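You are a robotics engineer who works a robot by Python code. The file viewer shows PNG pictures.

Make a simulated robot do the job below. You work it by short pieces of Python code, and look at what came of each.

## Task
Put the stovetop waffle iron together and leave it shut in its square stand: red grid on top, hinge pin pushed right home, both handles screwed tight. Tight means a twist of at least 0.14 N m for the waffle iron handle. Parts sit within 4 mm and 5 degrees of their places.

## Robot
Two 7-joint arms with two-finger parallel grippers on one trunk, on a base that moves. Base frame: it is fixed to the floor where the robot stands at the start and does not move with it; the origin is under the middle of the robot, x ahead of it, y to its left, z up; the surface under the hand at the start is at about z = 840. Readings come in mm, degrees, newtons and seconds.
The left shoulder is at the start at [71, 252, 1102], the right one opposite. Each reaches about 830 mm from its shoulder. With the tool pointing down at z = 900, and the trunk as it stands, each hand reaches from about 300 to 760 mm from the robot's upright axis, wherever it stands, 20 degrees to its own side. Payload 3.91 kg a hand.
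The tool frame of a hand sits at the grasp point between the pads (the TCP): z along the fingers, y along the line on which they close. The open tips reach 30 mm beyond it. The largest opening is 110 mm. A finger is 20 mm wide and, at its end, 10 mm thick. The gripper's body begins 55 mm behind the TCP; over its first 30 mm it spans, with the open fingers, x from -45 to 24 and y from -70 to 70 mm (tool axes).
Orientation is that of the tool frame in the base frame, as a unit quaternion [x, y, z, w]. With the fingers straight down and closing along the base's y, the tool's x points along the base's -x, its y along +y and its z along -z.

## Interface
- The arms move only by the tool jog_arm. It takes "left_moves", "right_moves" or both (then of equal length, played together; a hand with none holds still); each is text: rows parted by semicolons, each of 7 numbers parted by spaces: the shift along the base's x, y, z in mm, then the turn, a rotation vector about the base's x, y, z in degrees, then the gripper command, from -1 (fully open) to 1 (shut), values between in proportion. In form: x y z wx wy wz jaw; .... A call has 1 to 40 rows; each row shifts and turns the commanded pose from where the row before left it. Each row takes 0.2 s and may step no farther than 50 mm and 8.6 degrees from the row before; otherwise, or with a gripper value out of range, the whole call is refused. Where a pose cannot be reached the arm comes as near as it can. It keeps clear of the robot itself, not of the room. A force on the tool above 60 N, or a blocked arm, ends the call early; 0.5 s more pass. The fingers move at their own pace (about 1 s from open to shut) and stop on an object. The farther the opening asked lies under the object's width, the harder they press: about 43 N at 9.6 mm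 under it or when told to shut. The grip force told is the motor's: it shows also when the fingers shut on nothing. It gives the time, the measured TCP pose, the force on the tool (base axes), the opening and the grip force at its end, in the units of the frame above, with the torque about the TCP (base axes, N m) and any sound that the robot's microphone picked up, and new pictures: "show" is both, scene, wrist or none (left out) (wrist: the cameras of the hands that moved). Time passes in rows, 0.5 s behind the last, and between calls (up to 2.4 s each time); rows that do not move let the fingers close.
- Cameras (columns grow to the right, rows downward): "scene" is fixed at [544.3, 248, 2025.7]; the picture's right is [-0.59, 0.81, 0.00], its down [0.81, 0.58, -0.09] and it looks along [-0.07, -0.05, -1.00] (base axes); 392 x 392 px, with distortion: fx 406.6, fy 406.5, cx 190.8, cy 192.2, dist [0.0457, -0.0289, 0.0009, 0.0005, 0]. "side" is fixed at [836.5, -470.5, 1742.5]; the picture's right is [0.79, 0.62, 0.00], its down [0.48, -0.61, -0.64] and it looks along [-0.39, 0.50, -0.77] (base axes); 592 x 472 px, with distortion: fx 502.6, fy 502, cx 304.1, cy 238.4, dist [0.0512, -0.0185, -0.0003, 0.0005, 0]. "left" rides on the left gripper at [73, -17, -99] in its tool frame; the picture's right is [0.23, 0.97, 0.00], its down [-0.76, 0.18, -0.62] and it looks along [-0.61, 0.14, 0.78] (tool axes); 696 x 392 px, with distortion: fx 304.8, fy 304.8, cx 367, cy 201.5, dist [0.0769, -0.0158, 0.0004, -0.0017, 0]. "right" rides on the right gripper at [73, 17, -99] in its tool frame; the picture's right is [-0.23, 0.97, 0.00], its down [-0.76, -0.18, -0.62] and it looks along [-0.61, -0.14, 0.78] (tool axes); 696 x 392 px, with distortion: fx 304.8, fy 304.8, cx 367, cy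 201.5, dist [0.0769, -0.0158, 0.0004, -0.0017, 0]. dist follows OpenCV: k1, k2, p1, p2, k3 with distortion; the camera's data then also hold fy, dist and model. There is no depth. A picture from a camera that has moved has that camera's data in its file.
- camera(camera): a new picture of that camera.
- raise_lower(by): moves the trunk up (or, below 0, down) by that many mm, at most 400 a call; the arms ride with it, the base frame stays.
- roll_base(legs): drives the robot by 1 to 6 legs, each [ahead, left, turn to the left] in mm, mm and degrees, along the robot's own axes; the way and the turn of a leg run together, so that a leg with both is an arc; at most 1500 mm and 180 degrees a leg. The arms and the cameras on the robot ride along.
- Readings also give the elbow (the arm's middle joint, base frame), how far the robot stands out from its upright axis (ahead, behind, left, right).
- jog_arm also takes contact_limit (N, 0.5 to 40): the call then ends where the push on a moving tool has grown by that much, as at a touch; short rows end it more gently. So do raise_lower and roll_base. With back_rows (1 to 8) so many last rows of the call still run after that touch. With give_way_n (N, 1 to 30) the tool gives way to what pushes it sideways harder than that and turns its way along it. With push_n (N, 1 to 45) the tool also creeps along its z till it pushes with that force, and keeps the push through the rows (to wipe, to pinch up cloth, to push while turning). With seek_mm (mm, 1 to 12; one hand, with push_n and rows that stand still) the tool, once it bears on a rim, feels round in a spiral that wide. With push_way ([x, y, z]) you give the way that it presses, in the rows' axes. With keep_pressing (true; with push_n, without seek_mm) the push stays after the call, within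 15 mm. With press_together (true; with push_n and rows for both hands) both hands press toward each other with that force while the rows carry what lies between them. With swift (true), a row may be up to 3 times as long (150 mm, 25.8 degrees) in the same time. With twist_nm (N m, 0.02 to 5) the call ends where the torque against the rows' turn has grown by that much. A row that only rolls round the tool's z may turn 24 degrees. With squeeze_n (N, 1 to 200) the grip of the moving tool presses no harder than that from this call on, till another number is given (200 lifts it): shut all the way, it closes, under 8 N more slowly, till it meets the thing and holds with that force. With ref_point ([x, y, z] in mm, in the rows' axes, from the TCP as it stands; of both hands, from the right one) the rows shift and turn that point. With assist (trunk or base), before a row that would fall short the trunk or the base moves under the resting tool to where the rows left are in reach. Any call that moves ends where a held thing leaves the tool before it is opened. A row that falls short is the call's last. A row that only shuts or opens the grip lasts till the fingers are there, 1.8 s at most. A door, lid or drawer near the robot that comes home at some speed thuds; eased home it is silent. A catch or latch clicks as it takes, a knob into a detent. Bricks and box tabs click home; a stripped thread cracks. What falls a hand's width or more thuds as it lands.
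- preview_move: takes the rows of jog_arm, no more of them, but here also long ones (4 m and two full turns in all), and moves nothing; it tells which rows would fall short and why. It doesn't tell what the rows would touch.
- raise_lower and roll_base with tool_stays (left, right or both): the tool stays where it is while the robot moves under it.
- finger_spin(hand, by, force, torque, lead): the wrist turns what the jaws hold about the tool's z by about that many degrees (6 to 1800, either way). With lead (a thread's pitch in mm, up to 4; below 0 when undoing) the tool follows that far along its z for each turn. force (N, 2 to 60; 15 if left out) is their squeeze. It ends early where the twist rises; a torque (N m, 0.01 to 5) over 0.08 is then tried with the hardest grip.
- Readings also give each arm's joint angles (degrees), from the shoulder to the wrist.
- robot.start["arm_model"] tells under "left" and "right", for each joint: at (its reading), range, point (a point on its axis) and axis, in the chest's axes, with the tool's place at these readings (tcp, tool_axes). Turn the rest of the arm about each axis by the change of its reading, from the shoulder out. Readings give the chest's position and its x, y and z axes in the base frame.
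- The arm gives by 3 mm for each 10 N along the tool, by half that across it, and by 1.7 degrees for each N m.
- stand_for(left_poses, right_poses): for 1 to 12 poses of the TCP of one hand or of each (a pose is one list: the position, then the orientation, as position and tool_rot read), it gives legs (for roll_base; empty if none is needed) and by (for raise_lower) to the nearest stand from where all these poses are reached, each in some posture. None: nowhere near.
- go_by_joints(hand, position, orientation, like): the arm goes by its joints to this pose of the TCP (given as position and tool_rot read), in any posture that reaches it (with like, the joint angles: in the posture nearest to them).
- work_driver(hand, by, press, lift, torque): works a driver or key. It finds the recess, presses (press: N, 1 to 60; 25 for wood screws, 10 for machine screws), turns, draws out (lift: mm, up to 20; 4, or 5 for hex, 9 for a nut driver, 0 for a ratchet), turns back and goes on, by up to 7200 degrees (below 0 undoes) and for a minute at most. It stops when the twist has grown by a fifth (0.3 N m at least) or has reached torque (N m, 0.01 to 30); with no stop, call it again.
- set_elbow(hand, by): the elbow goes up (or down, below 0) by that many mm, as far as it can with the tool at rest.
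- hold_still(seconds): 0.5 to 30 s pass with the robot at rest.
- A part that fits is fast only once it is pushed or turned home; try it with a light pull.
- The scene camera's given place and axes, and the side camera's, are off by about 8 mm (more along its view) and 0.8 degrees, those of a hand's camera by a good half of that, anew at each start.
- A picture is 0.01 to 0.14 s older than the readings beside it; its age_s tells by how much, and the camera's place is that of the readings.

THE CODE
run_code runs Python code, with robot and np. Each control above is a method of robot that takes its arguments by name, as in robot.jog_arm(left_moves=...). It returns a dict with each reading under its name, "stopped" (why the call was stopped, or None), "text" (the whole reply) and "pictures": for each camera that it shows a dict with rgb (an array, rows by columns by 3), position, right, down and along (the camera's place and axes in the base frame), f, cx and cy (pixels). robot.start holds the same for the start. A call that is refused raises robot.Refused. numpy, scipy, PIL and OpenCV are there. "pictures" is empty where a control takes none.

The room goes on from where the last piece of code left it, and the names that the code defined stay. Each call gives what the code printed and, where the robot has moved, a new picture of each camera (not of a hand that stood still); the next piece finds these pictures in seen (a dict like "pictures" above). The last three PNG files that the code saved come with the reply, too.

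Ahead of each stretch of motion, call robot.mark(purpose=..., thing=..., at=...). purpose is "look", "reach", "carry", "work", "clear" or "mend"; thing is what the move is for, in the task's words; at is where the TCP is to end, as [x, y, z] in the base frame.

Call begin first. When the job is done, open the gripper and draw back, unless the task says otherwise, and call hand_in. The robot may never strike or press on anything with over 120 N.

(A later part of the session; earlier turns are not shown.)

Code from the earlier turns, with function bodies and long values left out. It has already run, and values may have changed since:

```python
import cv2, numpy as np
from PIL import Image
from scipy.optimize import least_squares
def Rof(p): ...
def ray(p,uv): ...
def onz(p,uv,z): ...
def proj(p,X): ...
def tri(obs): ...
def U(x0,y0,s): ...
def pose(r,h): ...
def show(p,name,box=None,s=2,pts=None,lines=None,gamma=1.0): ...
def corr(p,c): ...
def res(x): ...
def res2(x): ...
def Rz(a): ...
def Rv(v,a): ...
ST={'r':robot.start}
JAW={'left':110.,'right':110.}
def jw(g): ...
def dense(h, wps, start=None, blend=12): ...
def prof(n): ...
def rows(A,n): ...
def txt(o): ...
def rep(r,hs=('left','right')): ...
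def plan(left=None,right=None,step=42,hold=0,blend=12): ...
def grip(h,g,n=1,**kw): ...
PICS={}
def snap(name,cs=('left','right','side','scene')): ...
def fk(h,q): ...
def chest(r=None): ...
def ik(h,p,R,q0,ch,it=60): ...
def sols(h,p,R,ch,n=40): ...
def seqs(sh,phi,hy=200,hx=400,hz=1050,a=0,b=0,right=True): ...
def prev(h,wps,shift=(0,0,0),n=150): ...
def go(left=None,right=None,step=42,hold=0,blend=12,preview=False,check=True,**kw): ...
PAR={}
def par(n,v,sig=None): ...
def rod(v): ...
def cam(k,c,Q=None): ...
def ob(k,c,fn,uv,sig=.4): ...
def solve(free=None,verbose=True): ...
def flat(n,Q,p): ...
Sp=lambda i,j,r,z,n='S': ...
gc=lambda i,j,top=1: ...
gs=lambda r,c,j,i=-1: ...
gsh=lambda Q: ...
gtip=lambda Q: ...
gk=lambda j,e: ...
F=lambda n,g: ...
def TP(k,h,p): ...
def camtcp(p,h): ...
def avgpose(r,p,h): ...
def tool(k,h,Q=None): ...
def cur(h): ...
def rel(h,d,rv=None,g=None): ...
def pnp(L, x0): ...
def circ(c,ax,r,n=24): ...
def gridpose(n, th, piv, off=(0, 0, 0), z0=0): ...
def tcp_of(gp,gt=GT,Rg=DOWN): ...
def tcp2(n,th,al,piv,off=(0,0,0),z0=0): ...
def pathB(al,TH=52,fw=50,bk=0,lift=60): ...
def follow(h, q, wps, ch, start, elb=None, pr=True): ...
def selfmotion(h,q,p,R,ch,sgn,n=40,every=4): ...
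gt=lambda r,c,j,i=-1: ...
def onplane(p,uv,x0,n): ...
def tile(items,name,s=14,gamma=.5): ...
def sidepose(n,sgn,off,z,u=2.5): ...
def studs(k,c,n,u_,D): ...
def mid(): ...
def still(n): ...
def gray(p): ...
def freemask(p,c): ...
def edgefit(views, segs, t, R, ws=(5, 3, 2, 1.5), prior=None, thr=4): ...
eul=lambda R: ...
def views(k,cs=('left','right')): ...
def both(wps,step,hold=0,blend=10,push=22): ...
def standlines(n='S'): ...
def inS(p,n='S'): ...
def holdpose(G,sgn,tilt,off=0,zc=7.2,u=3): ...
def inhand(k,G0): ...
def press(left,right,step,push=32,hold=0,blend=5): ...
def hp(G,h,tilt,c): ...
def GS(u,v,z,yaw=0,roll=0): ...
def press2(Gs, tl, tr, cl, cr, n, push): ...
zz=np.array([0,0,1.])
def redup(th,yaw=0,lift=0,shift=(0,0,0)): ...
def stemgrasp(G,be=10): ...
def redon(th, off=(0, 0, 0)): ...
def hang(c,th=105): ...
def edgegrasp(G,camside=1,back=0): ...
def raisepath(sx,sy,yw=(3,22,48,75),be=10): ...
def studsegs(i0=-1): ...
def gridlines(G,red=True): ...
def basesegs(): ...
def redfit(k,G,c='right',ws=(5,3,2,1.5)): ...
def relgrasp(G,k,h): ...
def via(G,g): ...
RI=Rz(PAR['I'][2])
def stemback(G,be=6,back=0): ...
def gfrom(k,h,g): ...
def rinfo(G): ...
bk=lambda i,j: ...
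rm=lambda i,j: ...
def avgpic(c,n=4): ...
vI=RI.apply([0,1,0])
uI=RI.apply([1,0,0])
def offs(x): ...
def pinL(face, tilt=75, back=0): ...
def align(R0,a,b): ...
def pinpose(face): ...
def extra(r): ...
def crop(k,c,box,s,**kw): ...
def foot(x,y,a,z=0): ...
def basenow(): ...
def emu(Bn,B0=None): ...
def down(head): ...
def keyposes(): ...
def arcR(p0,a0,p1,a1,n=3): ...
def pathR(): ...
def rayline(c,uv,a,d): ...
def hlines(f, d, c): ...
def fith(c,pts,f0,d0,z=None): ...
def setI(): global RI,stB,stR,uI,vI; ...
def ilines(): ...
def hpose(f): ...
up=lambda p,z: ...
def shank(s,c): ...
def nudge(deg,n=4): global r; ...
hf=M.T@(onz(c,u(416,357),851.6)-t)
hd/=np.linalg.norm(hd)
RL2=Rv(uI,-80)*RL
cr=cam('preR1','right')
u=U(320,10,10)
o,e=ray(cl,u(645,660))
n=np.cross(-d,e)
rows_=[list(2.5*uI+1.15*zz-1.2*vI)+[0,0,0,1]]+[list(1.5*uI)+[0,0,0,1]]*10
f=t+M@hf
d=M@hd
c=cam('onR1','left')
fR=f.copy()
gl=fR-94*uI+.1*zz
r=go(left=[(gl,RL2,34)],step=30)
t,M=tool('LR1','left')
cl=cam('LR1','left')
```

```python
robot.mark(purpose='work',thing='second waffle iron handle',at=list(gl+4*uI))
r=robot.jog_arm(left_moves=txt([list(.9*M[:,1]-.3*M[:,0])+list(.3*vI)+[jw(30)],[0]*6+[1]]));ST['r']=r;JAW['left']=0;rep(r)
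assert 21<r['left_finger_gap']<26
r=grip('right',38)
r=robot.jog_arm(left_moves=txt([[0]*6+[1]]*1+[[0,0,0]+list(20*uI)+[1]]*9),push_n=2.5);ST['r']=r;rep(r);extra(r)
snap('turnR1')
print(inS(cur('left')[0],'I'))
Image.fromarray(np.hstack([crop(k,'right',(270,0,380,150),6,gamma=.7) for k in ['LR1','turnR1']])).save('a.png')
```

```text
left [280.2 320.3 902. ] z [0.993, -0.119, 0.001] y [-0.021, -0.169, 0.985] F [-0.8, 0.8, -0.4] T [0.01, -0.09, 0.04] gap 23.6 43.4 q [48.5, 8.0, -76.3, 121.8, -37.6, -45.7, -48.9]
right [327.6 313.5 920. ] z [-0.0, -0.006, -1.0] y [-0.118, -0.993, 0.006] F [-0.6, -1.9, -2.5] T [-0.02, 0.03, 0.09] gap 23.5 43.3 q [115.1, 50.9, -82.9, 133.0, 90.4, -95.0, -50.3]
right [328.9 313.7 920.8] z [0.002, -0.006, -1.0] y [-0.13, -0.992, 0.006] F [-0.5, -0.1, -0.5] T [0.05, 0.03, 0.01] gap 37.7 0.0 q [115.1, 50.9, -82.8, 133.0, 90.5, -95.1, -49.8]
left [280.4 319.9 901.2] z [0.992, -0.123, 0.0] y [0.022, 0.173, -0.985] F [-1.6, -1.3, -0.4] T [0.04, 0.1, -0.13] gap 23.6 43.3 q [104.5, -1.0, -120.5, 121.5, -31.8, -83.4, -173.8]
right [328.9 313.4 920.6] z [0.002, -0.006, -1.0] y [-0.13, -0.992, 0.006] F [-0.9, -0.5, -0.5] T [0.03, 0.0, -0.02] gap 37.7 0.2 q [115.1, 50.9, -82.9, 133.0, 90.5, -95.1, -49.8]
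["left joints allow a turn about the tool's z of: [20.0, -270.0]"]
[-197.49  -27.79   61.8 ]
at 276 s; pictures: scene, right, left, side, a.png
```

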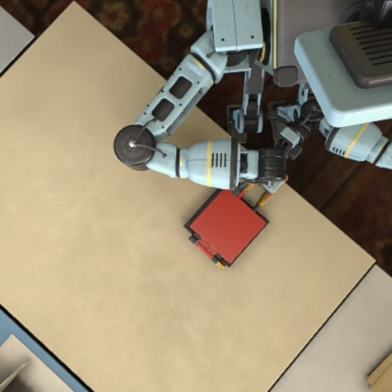

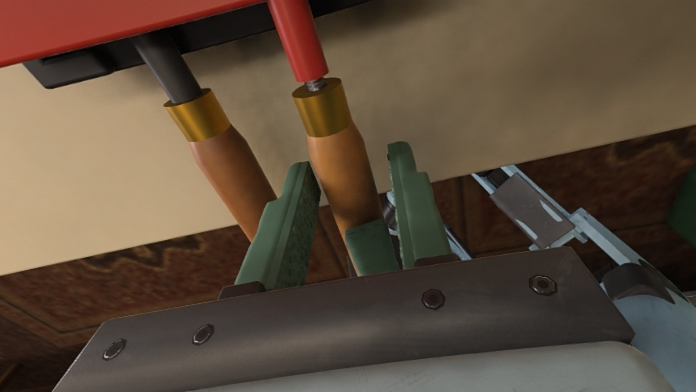

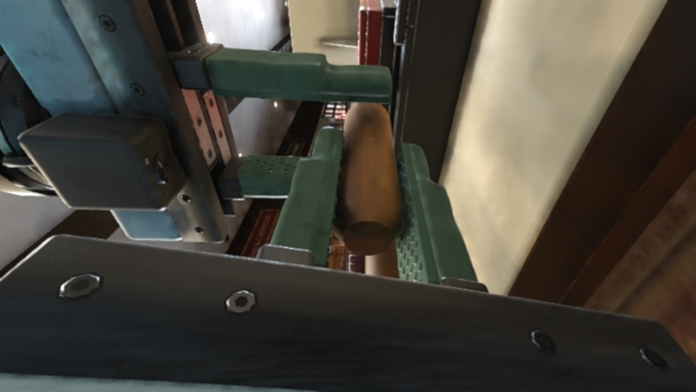

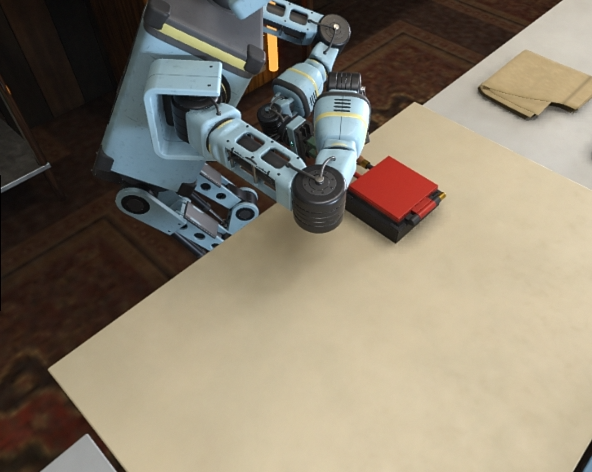

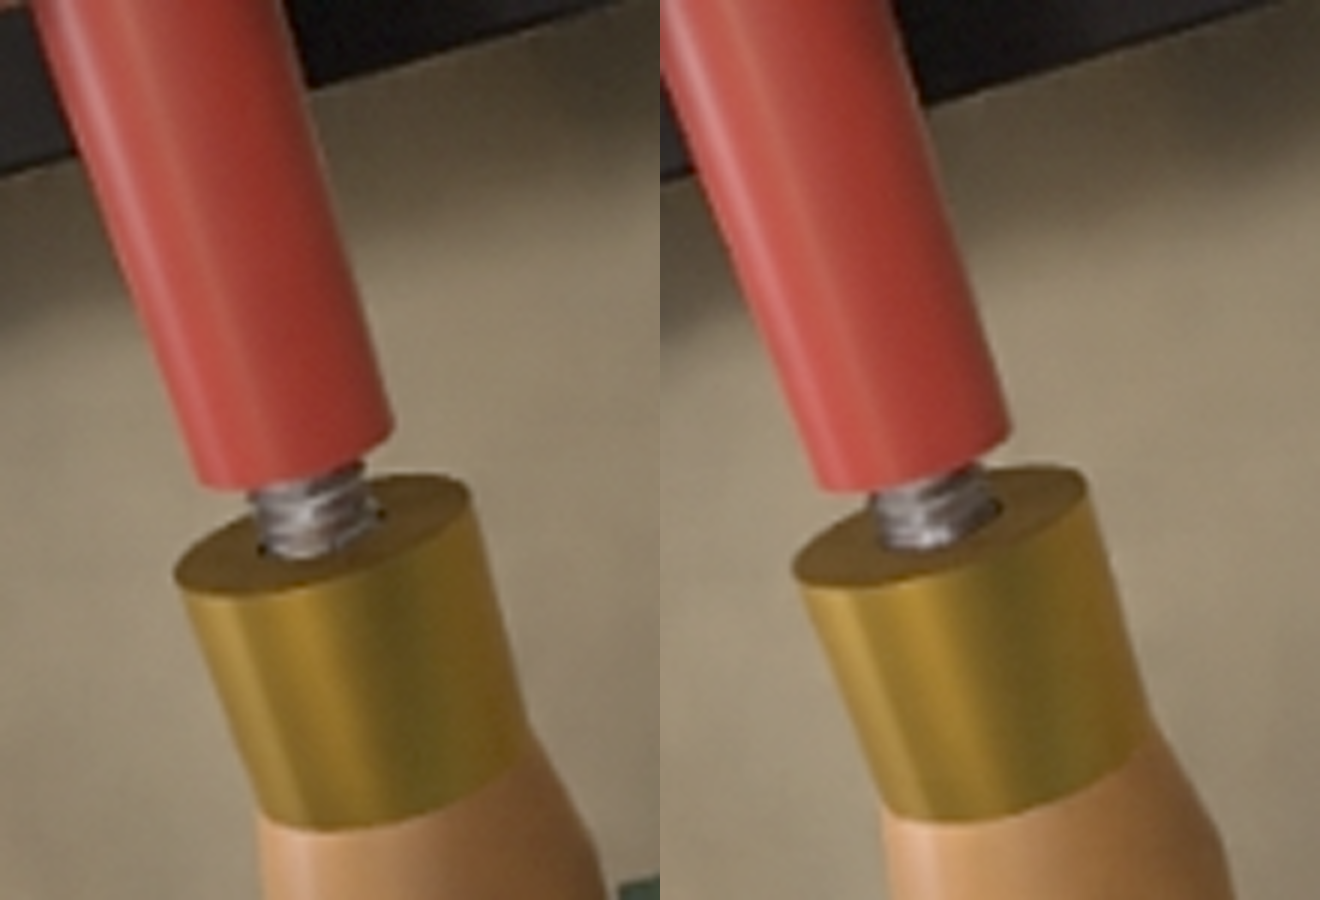

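```python
r=robot.finger_spin(hand='left',by=1500,force=15,torque=0.22,lead=1.25);ST['r']=r;JAW['left']=r['left_finger_gap'];rep(r);extra(r)
snap('spinR1')
print(inS(cur('left')[0],'I'))
Image.fromarray(np.vstack([crop(k,'right',(0,0,420,150),3,gamma=.7) for k in ['LR1','spinR1']])).save('a.png')
Image.fromarray(np.hstack([crop(k,'side',(380,170,460,250),8,gamma=.7) for k in ['preB1','spinR1']])).save('b.png')
```

```text
left [283.2 321.5 900.3] z [0.993, -0.121, -0.004] y [0.018, 0.183, -0.983] F [0.1, 0.6, -0.5] T [-0.03, -0.02, 0.0] gap 38.5 0.1 q [106.5, -2.1, -121.5, 121.4, -30.3, -84.3, -172.5]
right [328.9 313.5 920.6] z [0.002, -0.006, -1.0] y [-0.13, -0.992, 0.006] F [0.5, -0.4, -0.8] T [0.01, 0.01, 0.02] gap 37.7 0.1 q [115.2, 50.9, -82.8, 133.0, 90.6, -95.1, -49.8]
['fingers rolled: 1260.0', 'strokes: 8']
[-195.78  -26.44   61.51]
at 333 s; pictures: scene, left, side, a.png, b.png
```

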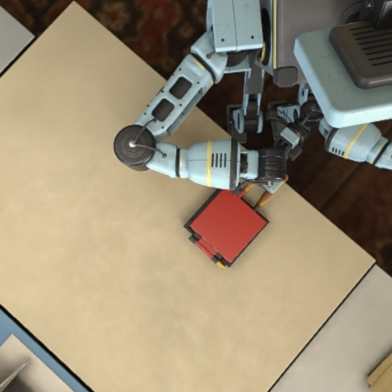

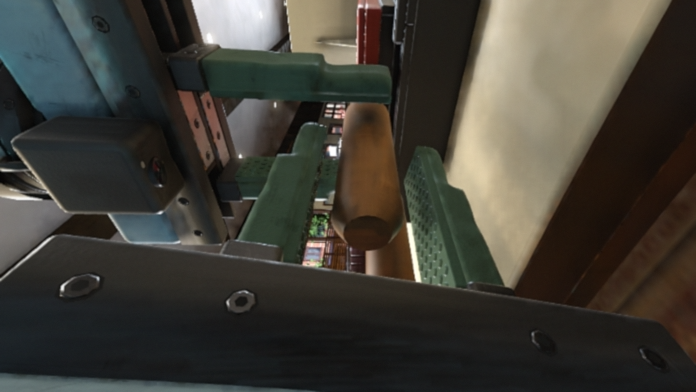

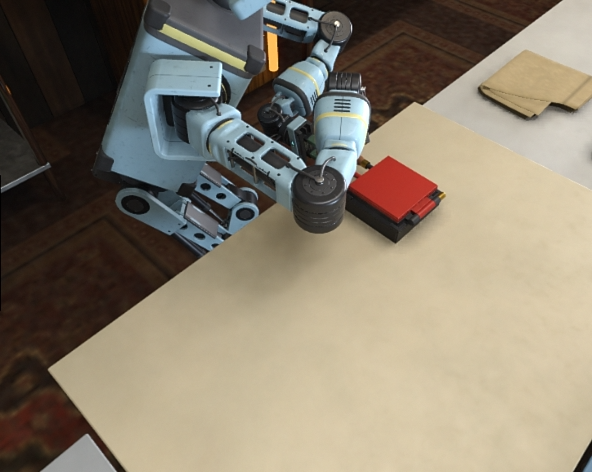

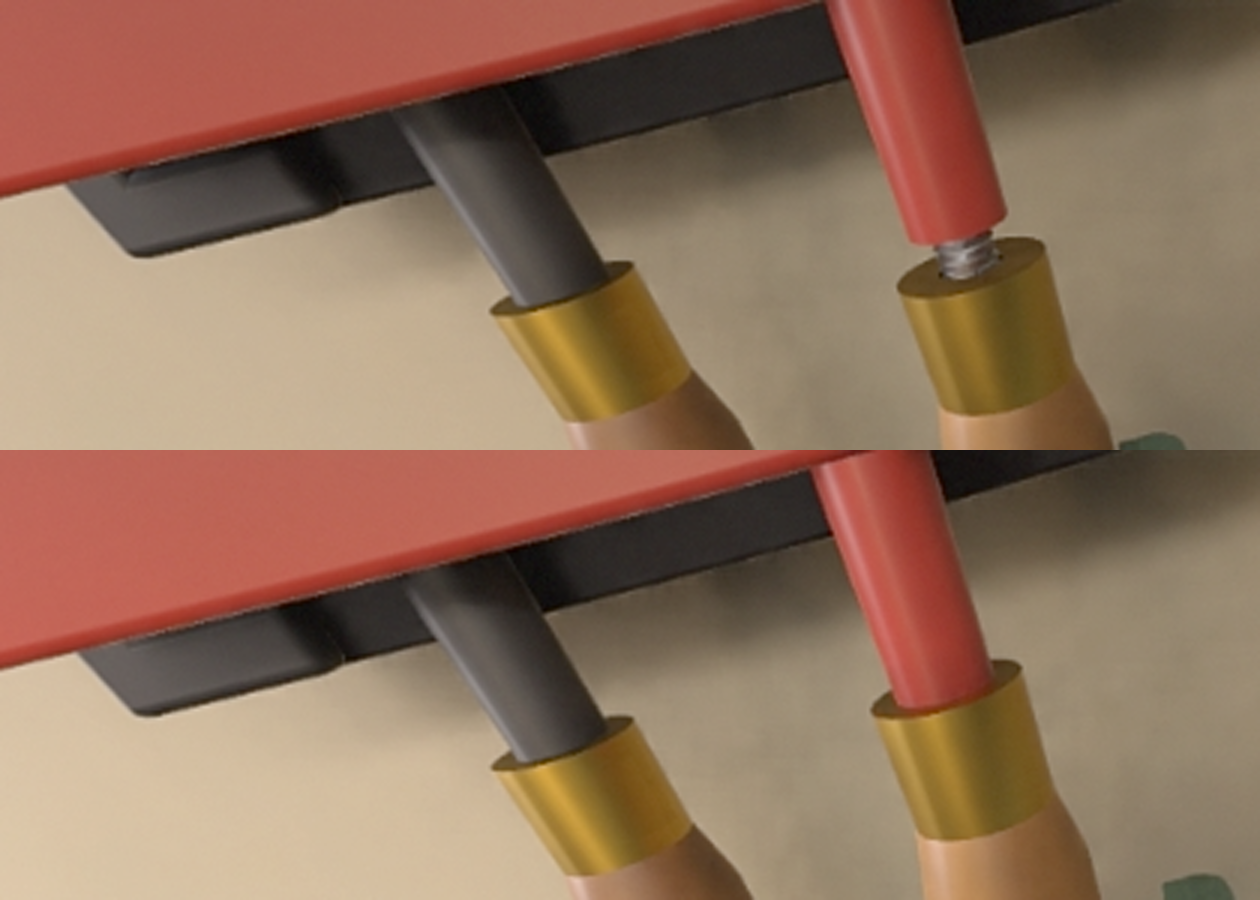

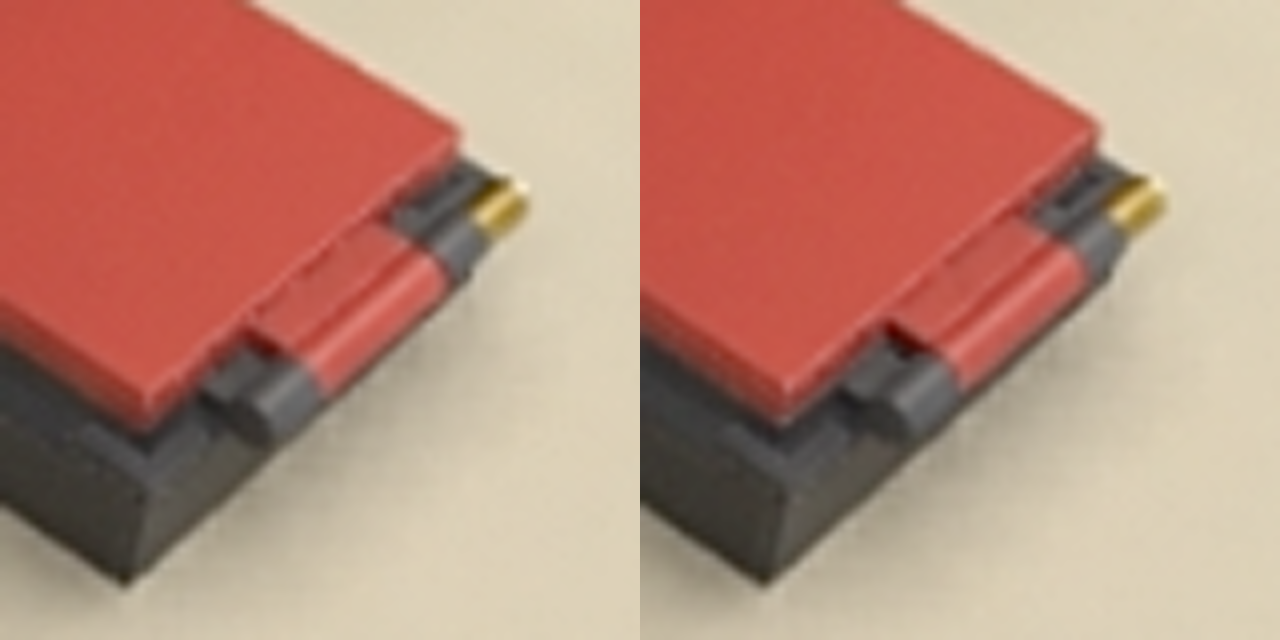

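```python
zL=cur('left')[1].as_matrix()[:,2]
r=robot.jog_arm(left_moves=txt([[0,0,0]+list(-20*zL)+[jw(38)]]*5+[list(-.6*vI-.4*zz)+[0,0,0,jw(33)],[0]*6+[1]]),squeeze_n=200);ST['r']=r;JAW['left']=0;rep(r,['left'])
R0_=cur('left')[1];zL=R0_.as_matrix()[:,2]
r=robot.jog_arm(left_moves=txt([[0,0,0]+list(3*zL)+[1]]*36),twist_nm=0.19);ST['r']=r;rep(r,['left']);extra(r)
print('twist',np.array(r['left_torque'])@zL,'turned',np.degrees((cur('left')[1]*R0_.inv()).as_rotvec())@zL)
snap('spinR2')
Image.fromarray(np.vstack([crop(k,'right',(0,0,420,150),3,gamma=.7) for k in ['LR1','spinR2']])).save('a.png')
```

```text
left [283.5 320.6 901.3] z [0.993, -0.121, -0.006] y [-0.121, -0.993, -0.008] F [0.6, -0.1, 1.1] T [0.0, 0.01, 0.0] gap 23.9 43.6 q [77.5, 8.8, -99.4, 121.3, -39.1, -65.1, -100.5]
STOPPED: stopped in row 3 (left hand): the torque grew by the amount asked; the commanded pose is now the measured one
left [283.5 320.7 901.3] z [0.992, -0.123, -0.007] y [-0.123, -0.987, -0.106] F [0.1, 0.6, 0.2] T [0.22, -0.05, 0.02] gap 23.9 43.2 q [79.0, 8.5, -100.6, 121.3, -38.8, -66.2, -104.6]
["left joints allow a turn about the tool's z of: [110.0, -180.0]", 'stopped in row 3 (left hand): the torque grew by the amount asked; the commanded pose is now the measured one']
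twist 0.22431284446038424 turned 5.47712007726643
at 337 s; pictures: scene, left, side, a.png
```

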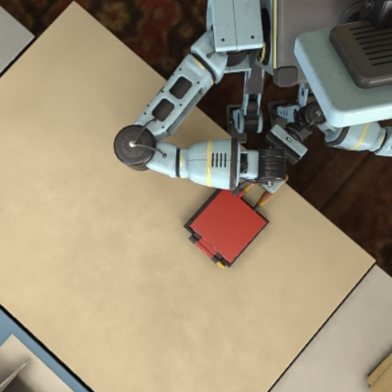

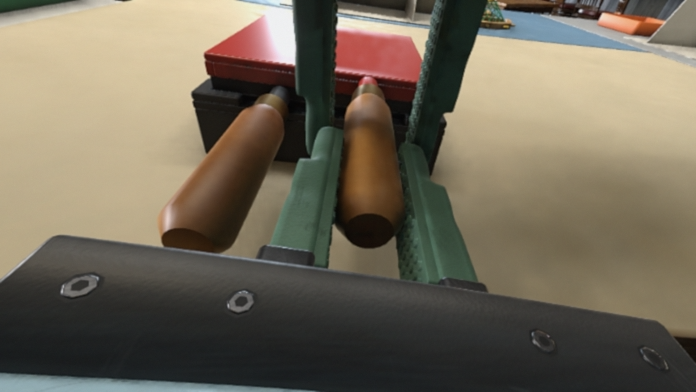

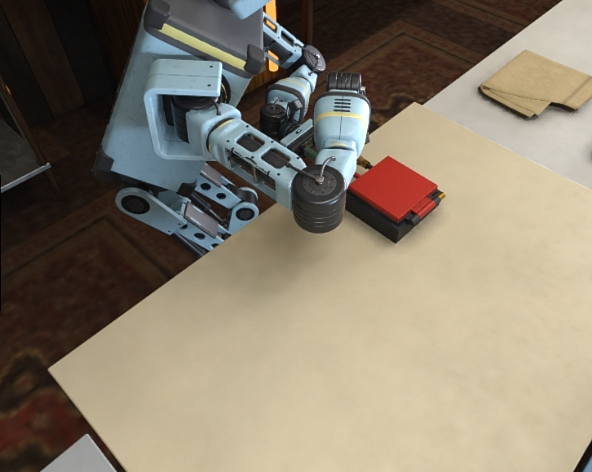

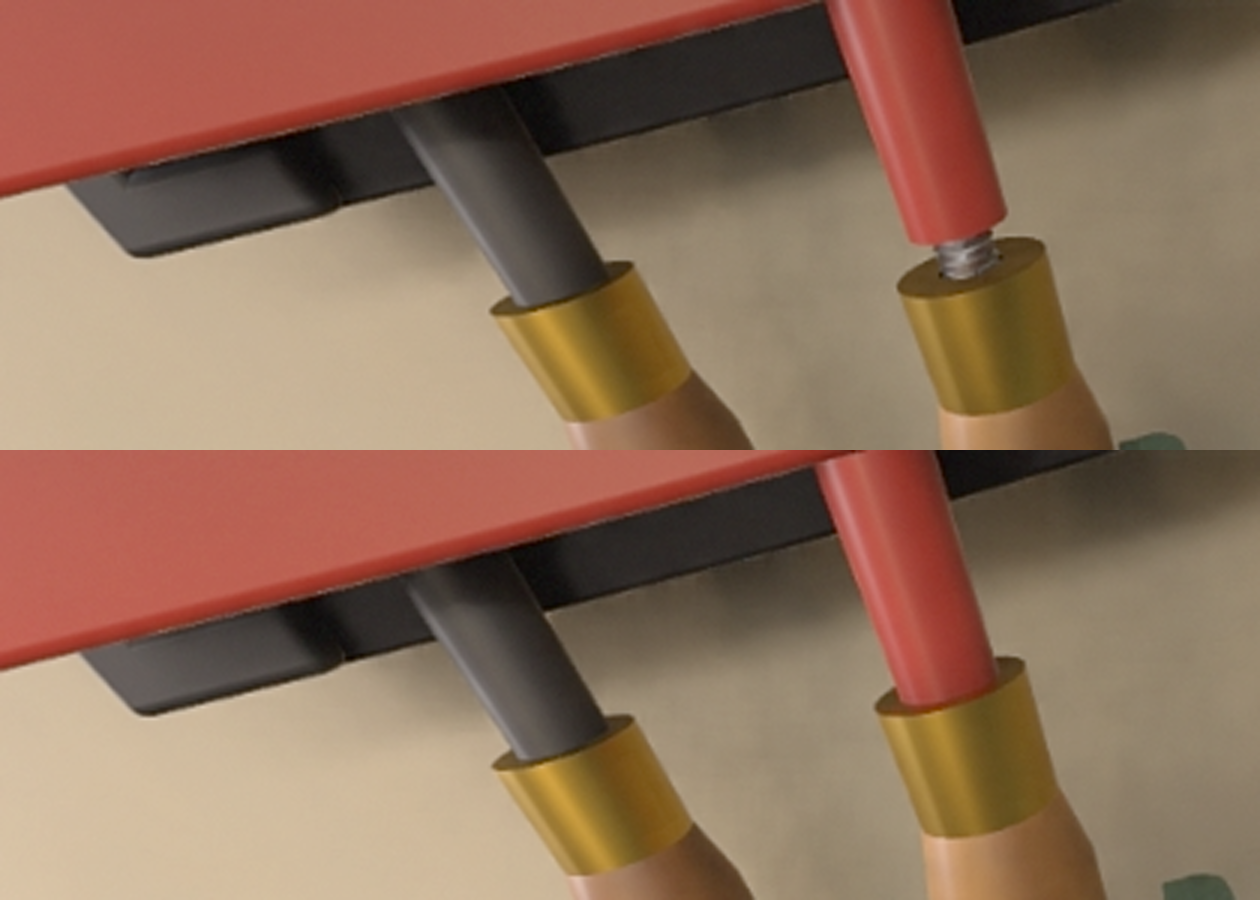

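```python
r=robot.jog_arm(left_moves=txt([list(-.5*vI-.15*zz)+list(.9*zL+.05*zz)+[1]]*4+[[0]*6+[1]]*2));ST['r']=r;rep(r,['left']);extra(r)
print('twist',np.array(r['left_torque'])@zL,'turned',np.degrees((cur('left')[1]*R0_.inv()).as_rotvec())@zL)
snap('spinR3')
Image.fromarray(np.vstack([crop(k,'right',(0,0,420,150),3,gamma=.7) for k in ['LR1','spinR3']])).save('a.png')
show(cam('spinR3','left'),'b.png',(180,0,460,180),5,gamma=.6)
```

```text
left [282.  320.5 900.5] z [0.993, -0.117, -0.006] y [-0.117, -0.983, -0.145] F [1.7, 0.8, 0.5] T [-0.23, 0.06, 0.04] gap 23.9 43.3 q [79.5, 8.1, -101.1, 121.2, -38.9, -67.1, -106.6]
["left joints allow a turn about the tool's z of: [110.0, -180.0]"]
twist -0.23575492931914444 turned 7.871573090926965
at 338 s; pictures: scene, side, a.png, b.png
```

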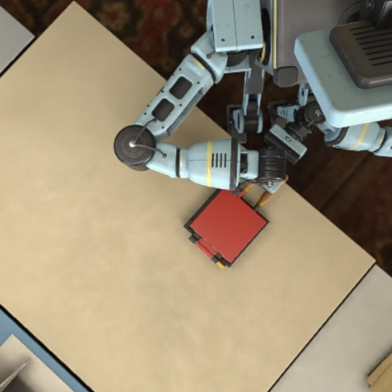

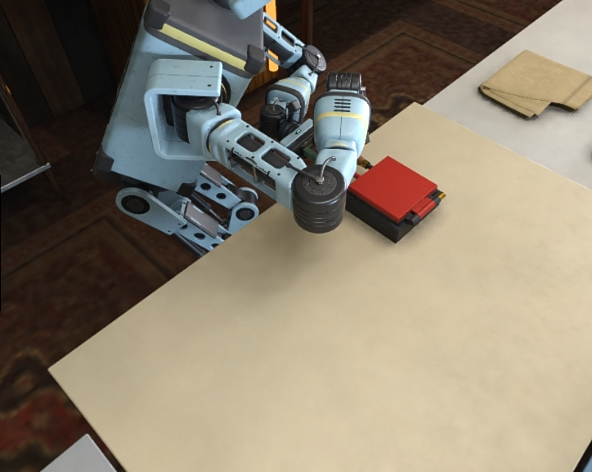

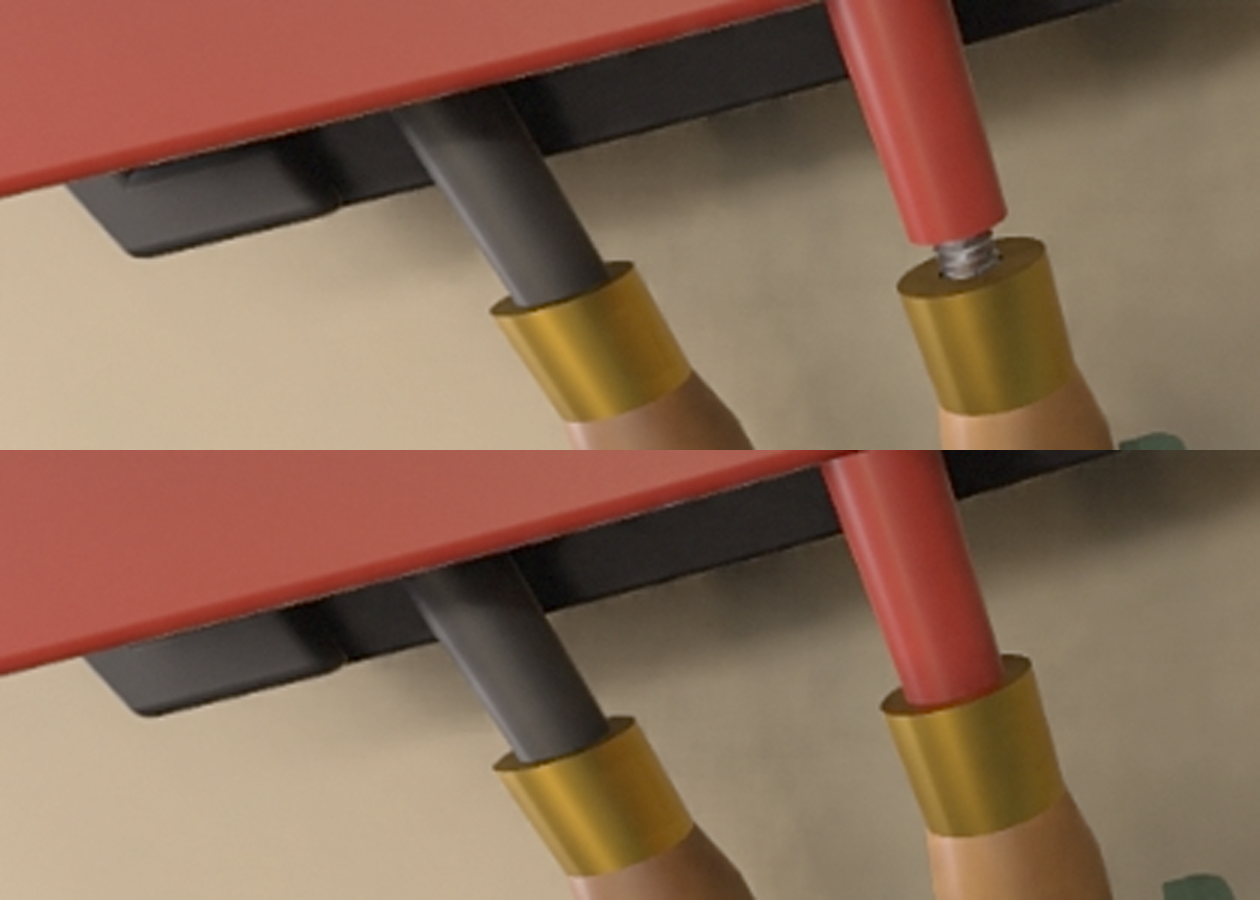

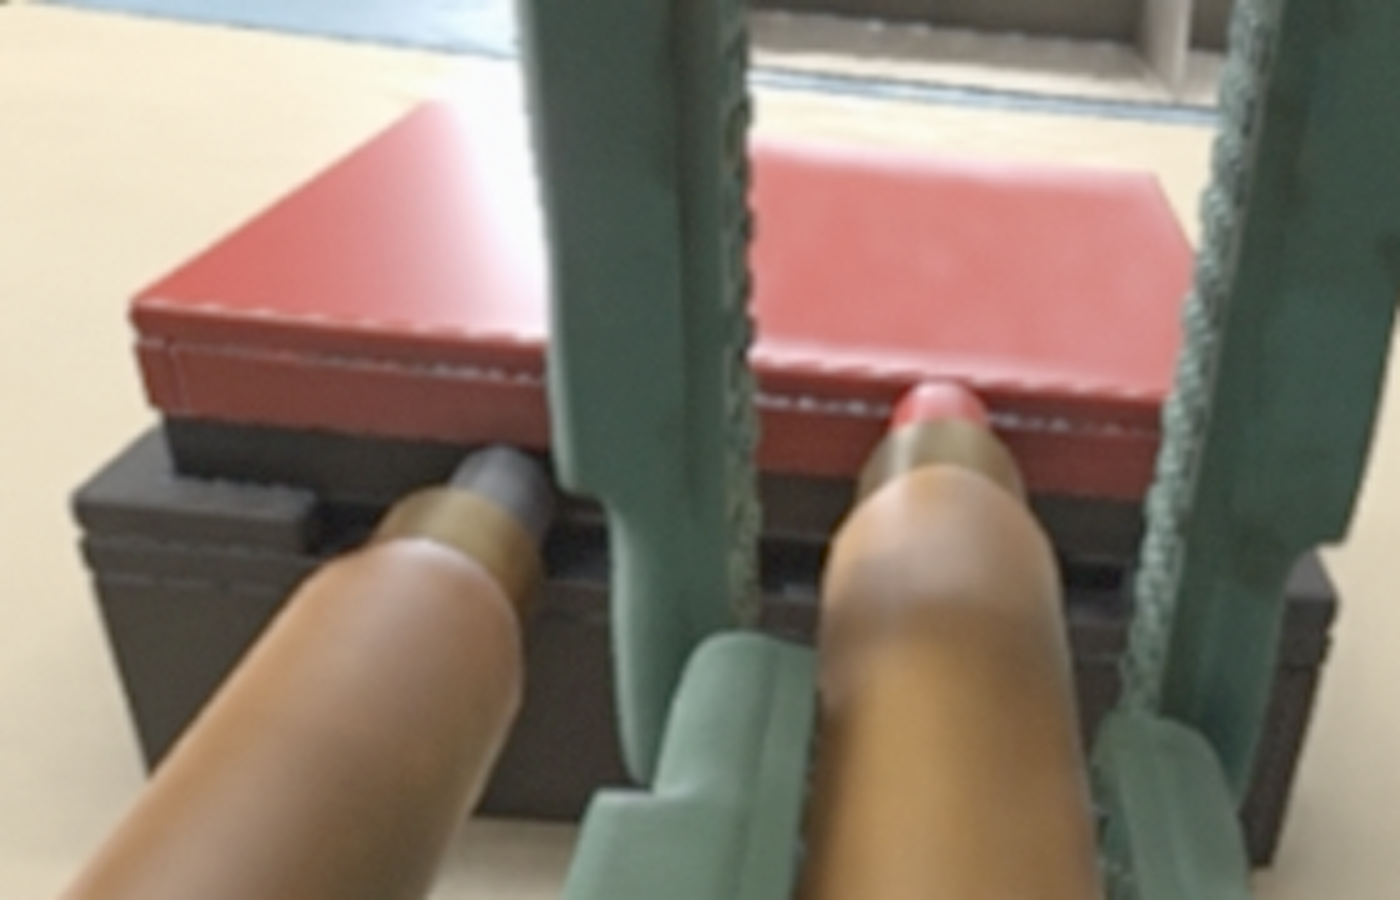

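```python
pl,Rl=cur('left')
robot.mark(purpose='clear',thing='waffle iron',at=list(pl-105*uI+15*zz))
r=grip('left',40)
pl,Rl=cur('left');p,R=cur('right')
r=go(left=[(pl-60*uI,Rl,40),(pl-105*uI+15*zz,Rl,60)],right=[(p+40*zz,R,38),(np.array([415,205,1015]),Rz(-15)*R,60)],step=30)
snap('end')
show(cam('end','left'),'a.png',(230,0,470,200),5,gamma=.6)
Image.fromarray(np.hstack([crop(k,'side',(400,175,456,231),12,gamma=.7) for k in ['preB1','end']])).save('b.png')
Image.fromarray(np.hstack([crop(k,'scene',(175,150,305,280),5,gamma=.7) for k in ['preH2','end']])).save('c.png')
```

```text
left [282.2 318.7 899.5] z [0.993, -0.119, -0.005] y [-0.118, -0.98, -0.158] F [0.4, -0.6, -0.5] T [0.0, 0.02, -0.02] gap 40.0 0.0 q [79.6, 8.0, -101.3, 121.3, -38.9, -67.3, -107.1]
left [178.3 330.  916.3] z [0.993, -0.118, -0.008] y [-0.118, -0.98, -0.158] F [-0.1, 0.3, -0.1] T [0.0, -0.01, 0.02] gap 59.0 0.1 q [75.4, 16.8, -108.7, 139.7, -47.0, -76.8, -113.3]
right [ 415.7  204.5 1015.4] z [0.006, -0.009, -1.0] y [-0.377, -0.926, 0.006] F [-0.5, -0.8, -0.3] T [0.01, 0.01, 0.01] gap 60.9 0.1 q [122.4, 74.1, -71.8, 129.8, 104.2, -106.0, -59.3]
  > left joints allow a turn about the tool's z of: [100.0, -190.0]
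  > right joints allow a turn about the tool's z of: [230.0, -110.0]
at 342 s; pictures: scene, right, left, side, a.png, b.png, c.png
```

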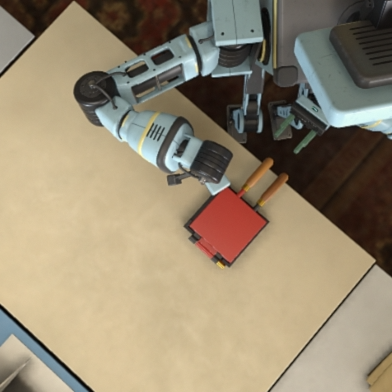

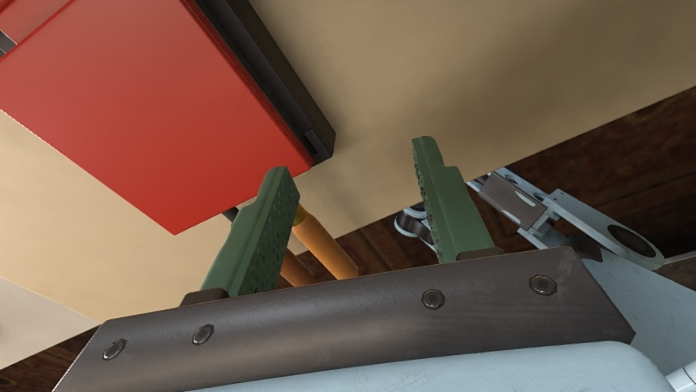

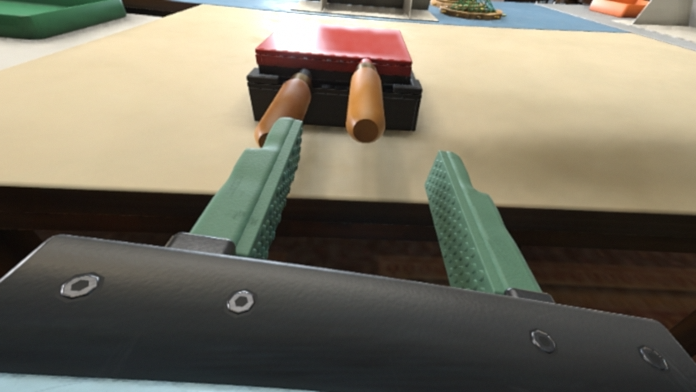

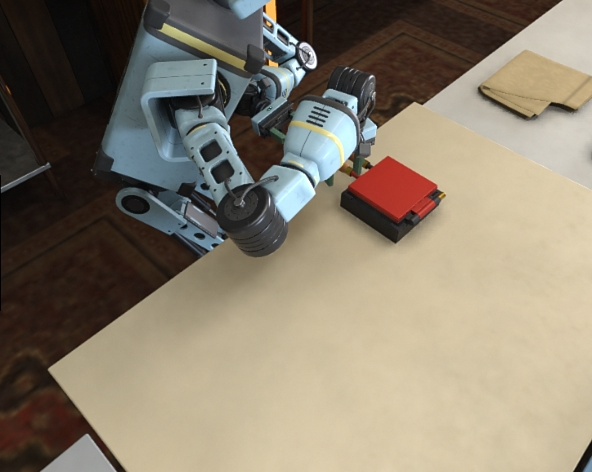

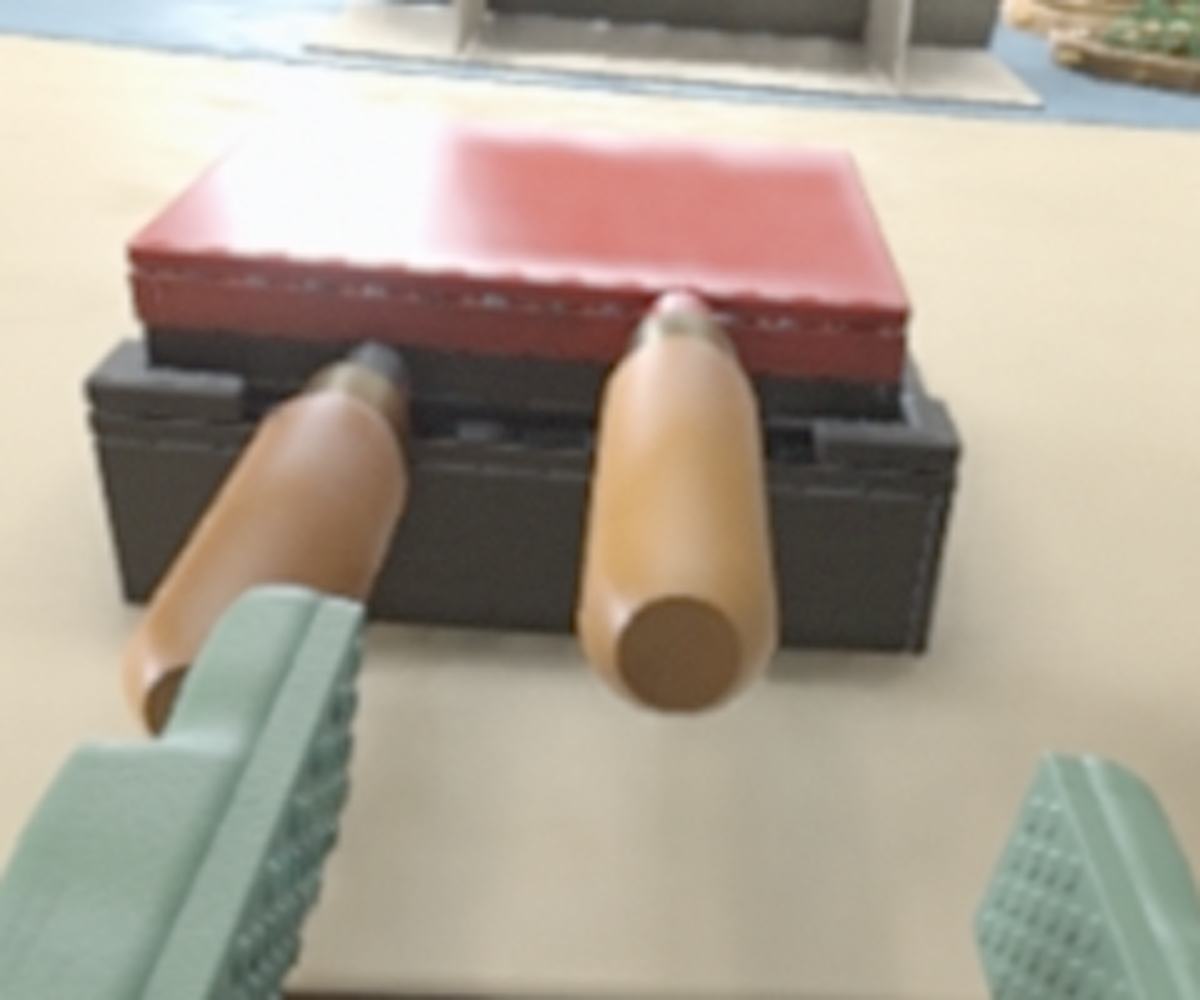

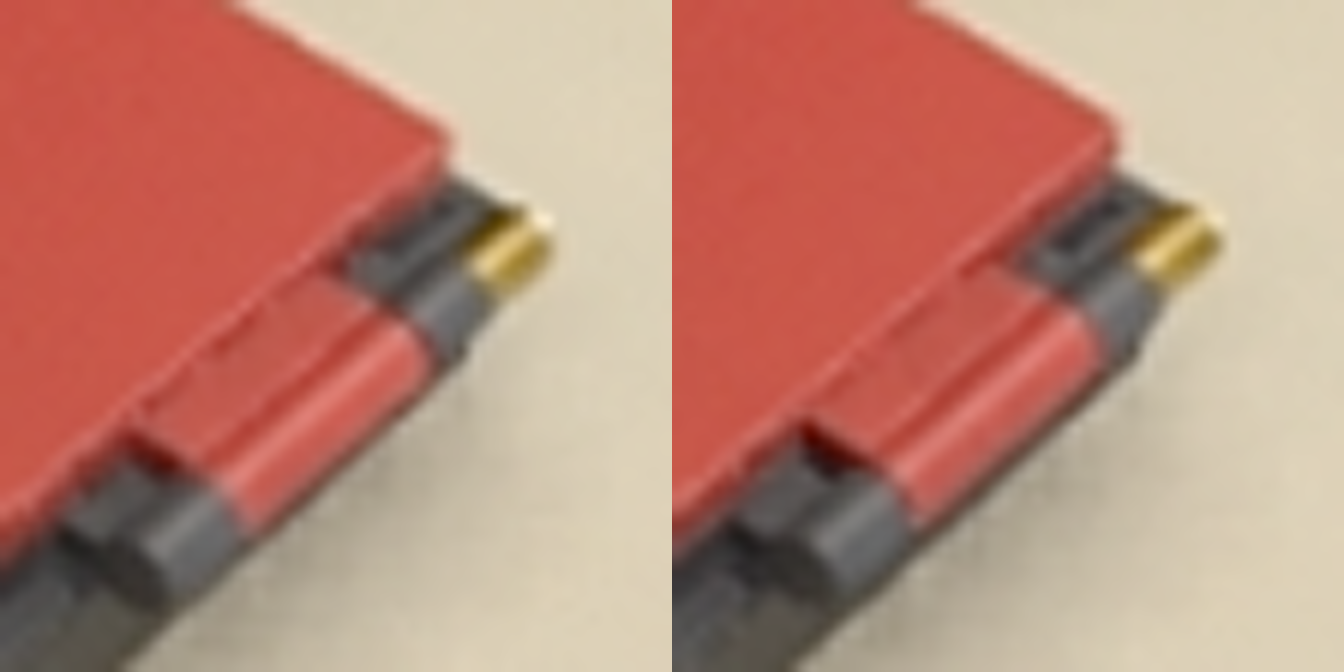

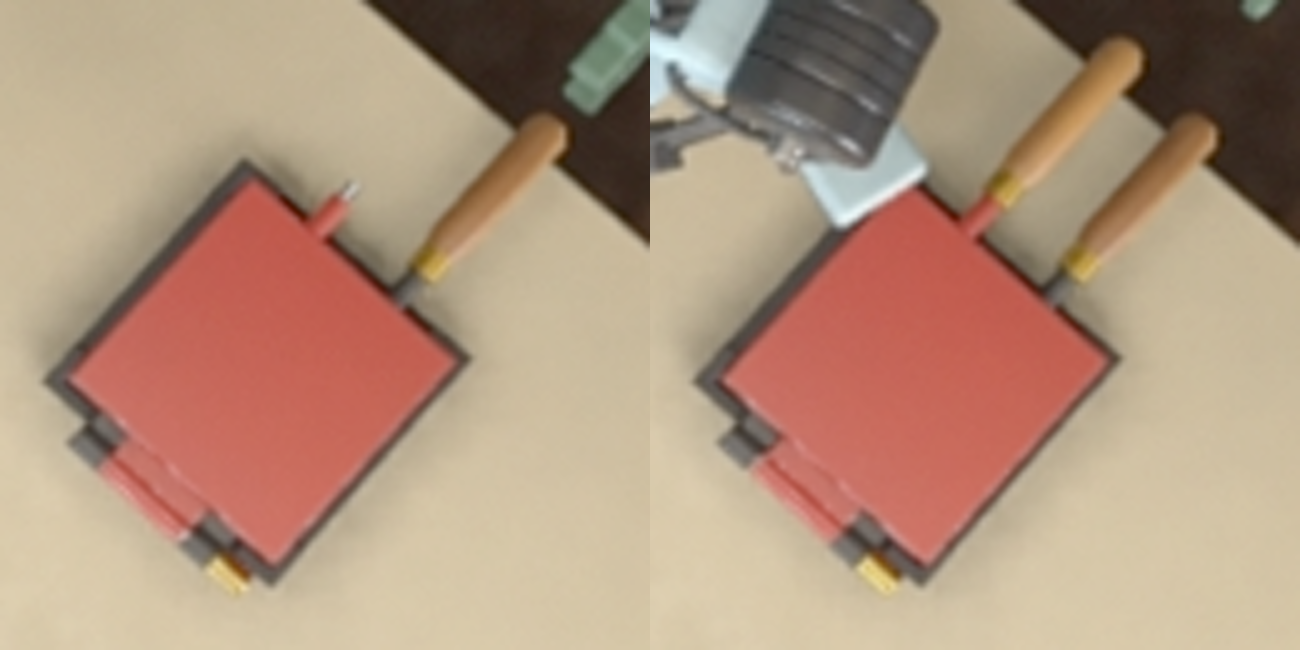

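```python
from scipy import ndimage as ni
def shift(c,k0,k1,P,w):
    cc=cam(k0,c);q=proj(cc,P)[0];ys,xs=np.mgrid[-w:w+1,-w:w+1]
    A=ni.gaussian_filter(PICS[k0][c]['rgb'].astype(float),(.7,.7,0));B=ni.gaussian_filter(PICS[k1][c]['rgb'].astype(float),(.7,.7,0))
    g=lambda I,q:np.stack([ni.map_coordinates(I[...,i],[ys+q[1],xs+q[0]],order=3) for i in range(3)])
    a=g(A,q)
    s=least_squares(lambda x:(g(B,proj(cc,P+x[0]*uI+x[1]*vI)[0])*(1+x[2]/100)-a).ravel(),[0.1,0.1,0.1],diff_step=.05)
    return s.x[:2]
for c,k0 in [('side','preB1'),('scene','preB1'),('scene','pinDone')]:
    print(c,k0,'head',shift(c,k0,'end',flat('I',PAR,(96,66,55)),3),'knuckle',shift(c,k0,'end',flat('I',PAR,(98,-48,54)),3))
```

```text
side preB1 head [-1.71  0.79] knuckle [-0.3 -0.2]
scene preB1 head [-1.67  1.22] knuckle [-1.05  0.47]
scene pinDone head [-1.56  0.72] knuckle [-11.62  14.96]
at 342 s; pictures: none, as the robot has not moved
```

```python
pp=flat('I',PAR,(95,93,79.3));Rp=down(PAR['I'][2])
robot.mark(purpose='mend',thing='hinge pin',at=list(pp-9*vI))
r=go(right=[(pp+45*zz,Rp,0),(pp,Rp,0)],step=38)
snap('pin2')
show(cam('pin2','right'),'a.png',(300,60,696,220),3.4,gamma=.7)
```

```text
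right [583.6 404.  915.8] z [-0.002, -0.006, -1.0] y [-0.13, -0.992, 0.006] F [0.1, 0.5, -0.4] T [-0.02, 0.0, -0.01] gap 0.0 33.4 q [115.5, 37.2, -81.0, 69.6, 84.6, -95.1, -99.8]
  > right joints allow a turn about the tool's z of: [270.0, -70.0]
at 344 s; pictures: scene, right, side, a.png
```

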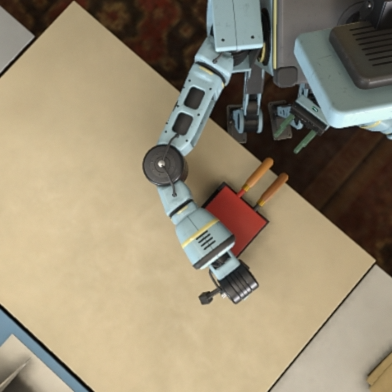

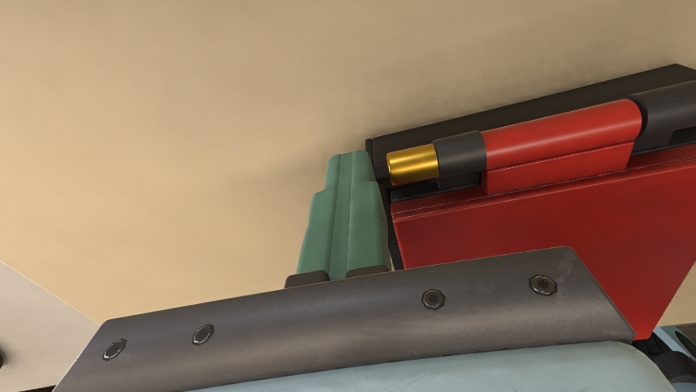

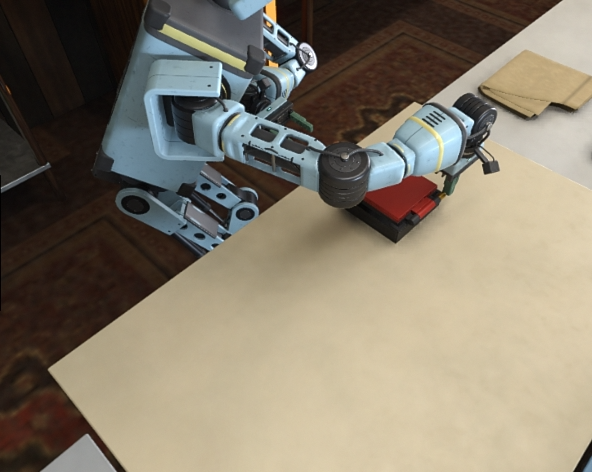

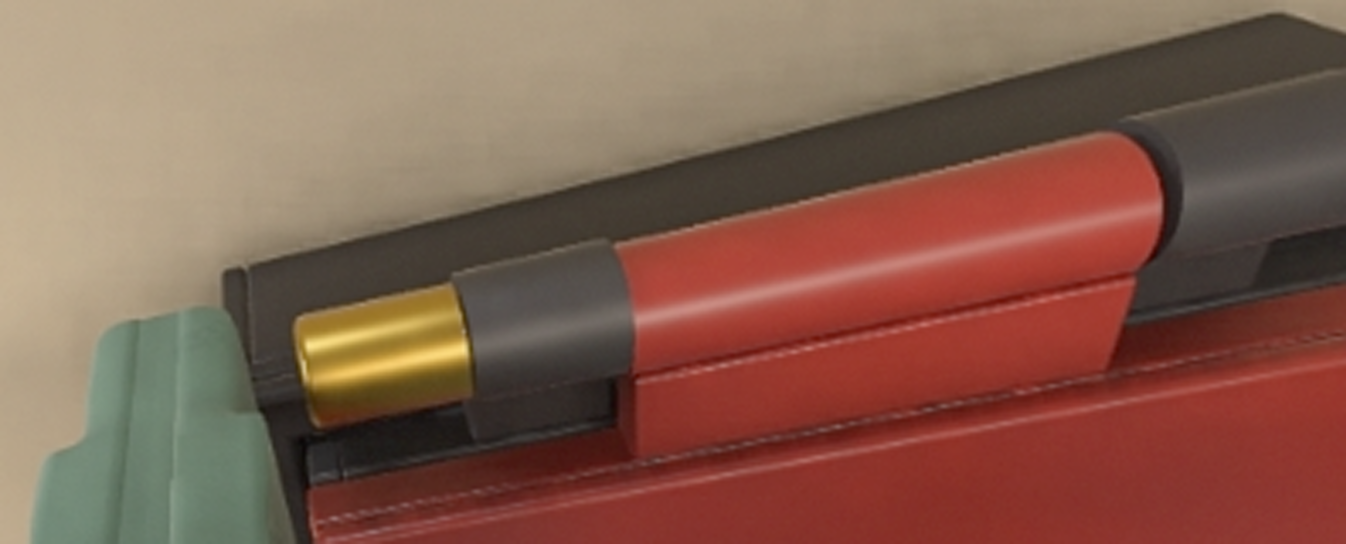

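```python
print(inS(cur('right')[0],'I'))
rows_=[list(3*uI+2*zz-1*vI)+[0,0,0,1]]+[list(-1.5*vI)+[0,0,0,1]]*8
r=robot.jog_arm(right_moves=txt(rows_),contact_limit=3);ST['r']=r;rep(r,['right']);extra(r)
snap('pin3');print(inS(cur('right')[0],'I'))
Image.fromarray(np.vstack([crop(k,'right',(340,115,520,200),7,gamma=.6) for k in ['pin2','pin3']])).save('a.png')
```

```text
[92.93 92.86 77.21]
STOPPED: stopped in row 9 (right hand): the force on the tool changed by as much as was asked; the commanded pose now lies on the row's line, as far along as the tool got
right [588.1 395.8 921.2] z [-0.002, -0.004, -1.0] y [-0.13, -0.992, 0.004] F [1.0, 0.5, -0.6] T [0.04, 0.0, -0.02] gap 0.0 33.2 q [116.1, 38.8, -82.2, 70.9, 85.6, -94.6, -100.1]
["right joints allow a turn about the tool's z of: [270.0, -70.0]", "stopped in row 9 (right hand): the force on the tool changed by as much as was asked; the commanded pose now lies on the row's line, as far along as the tool got"]
[98.11 84.54 81.43]
at 346 s; pictures: scene, right, side, a.png
```

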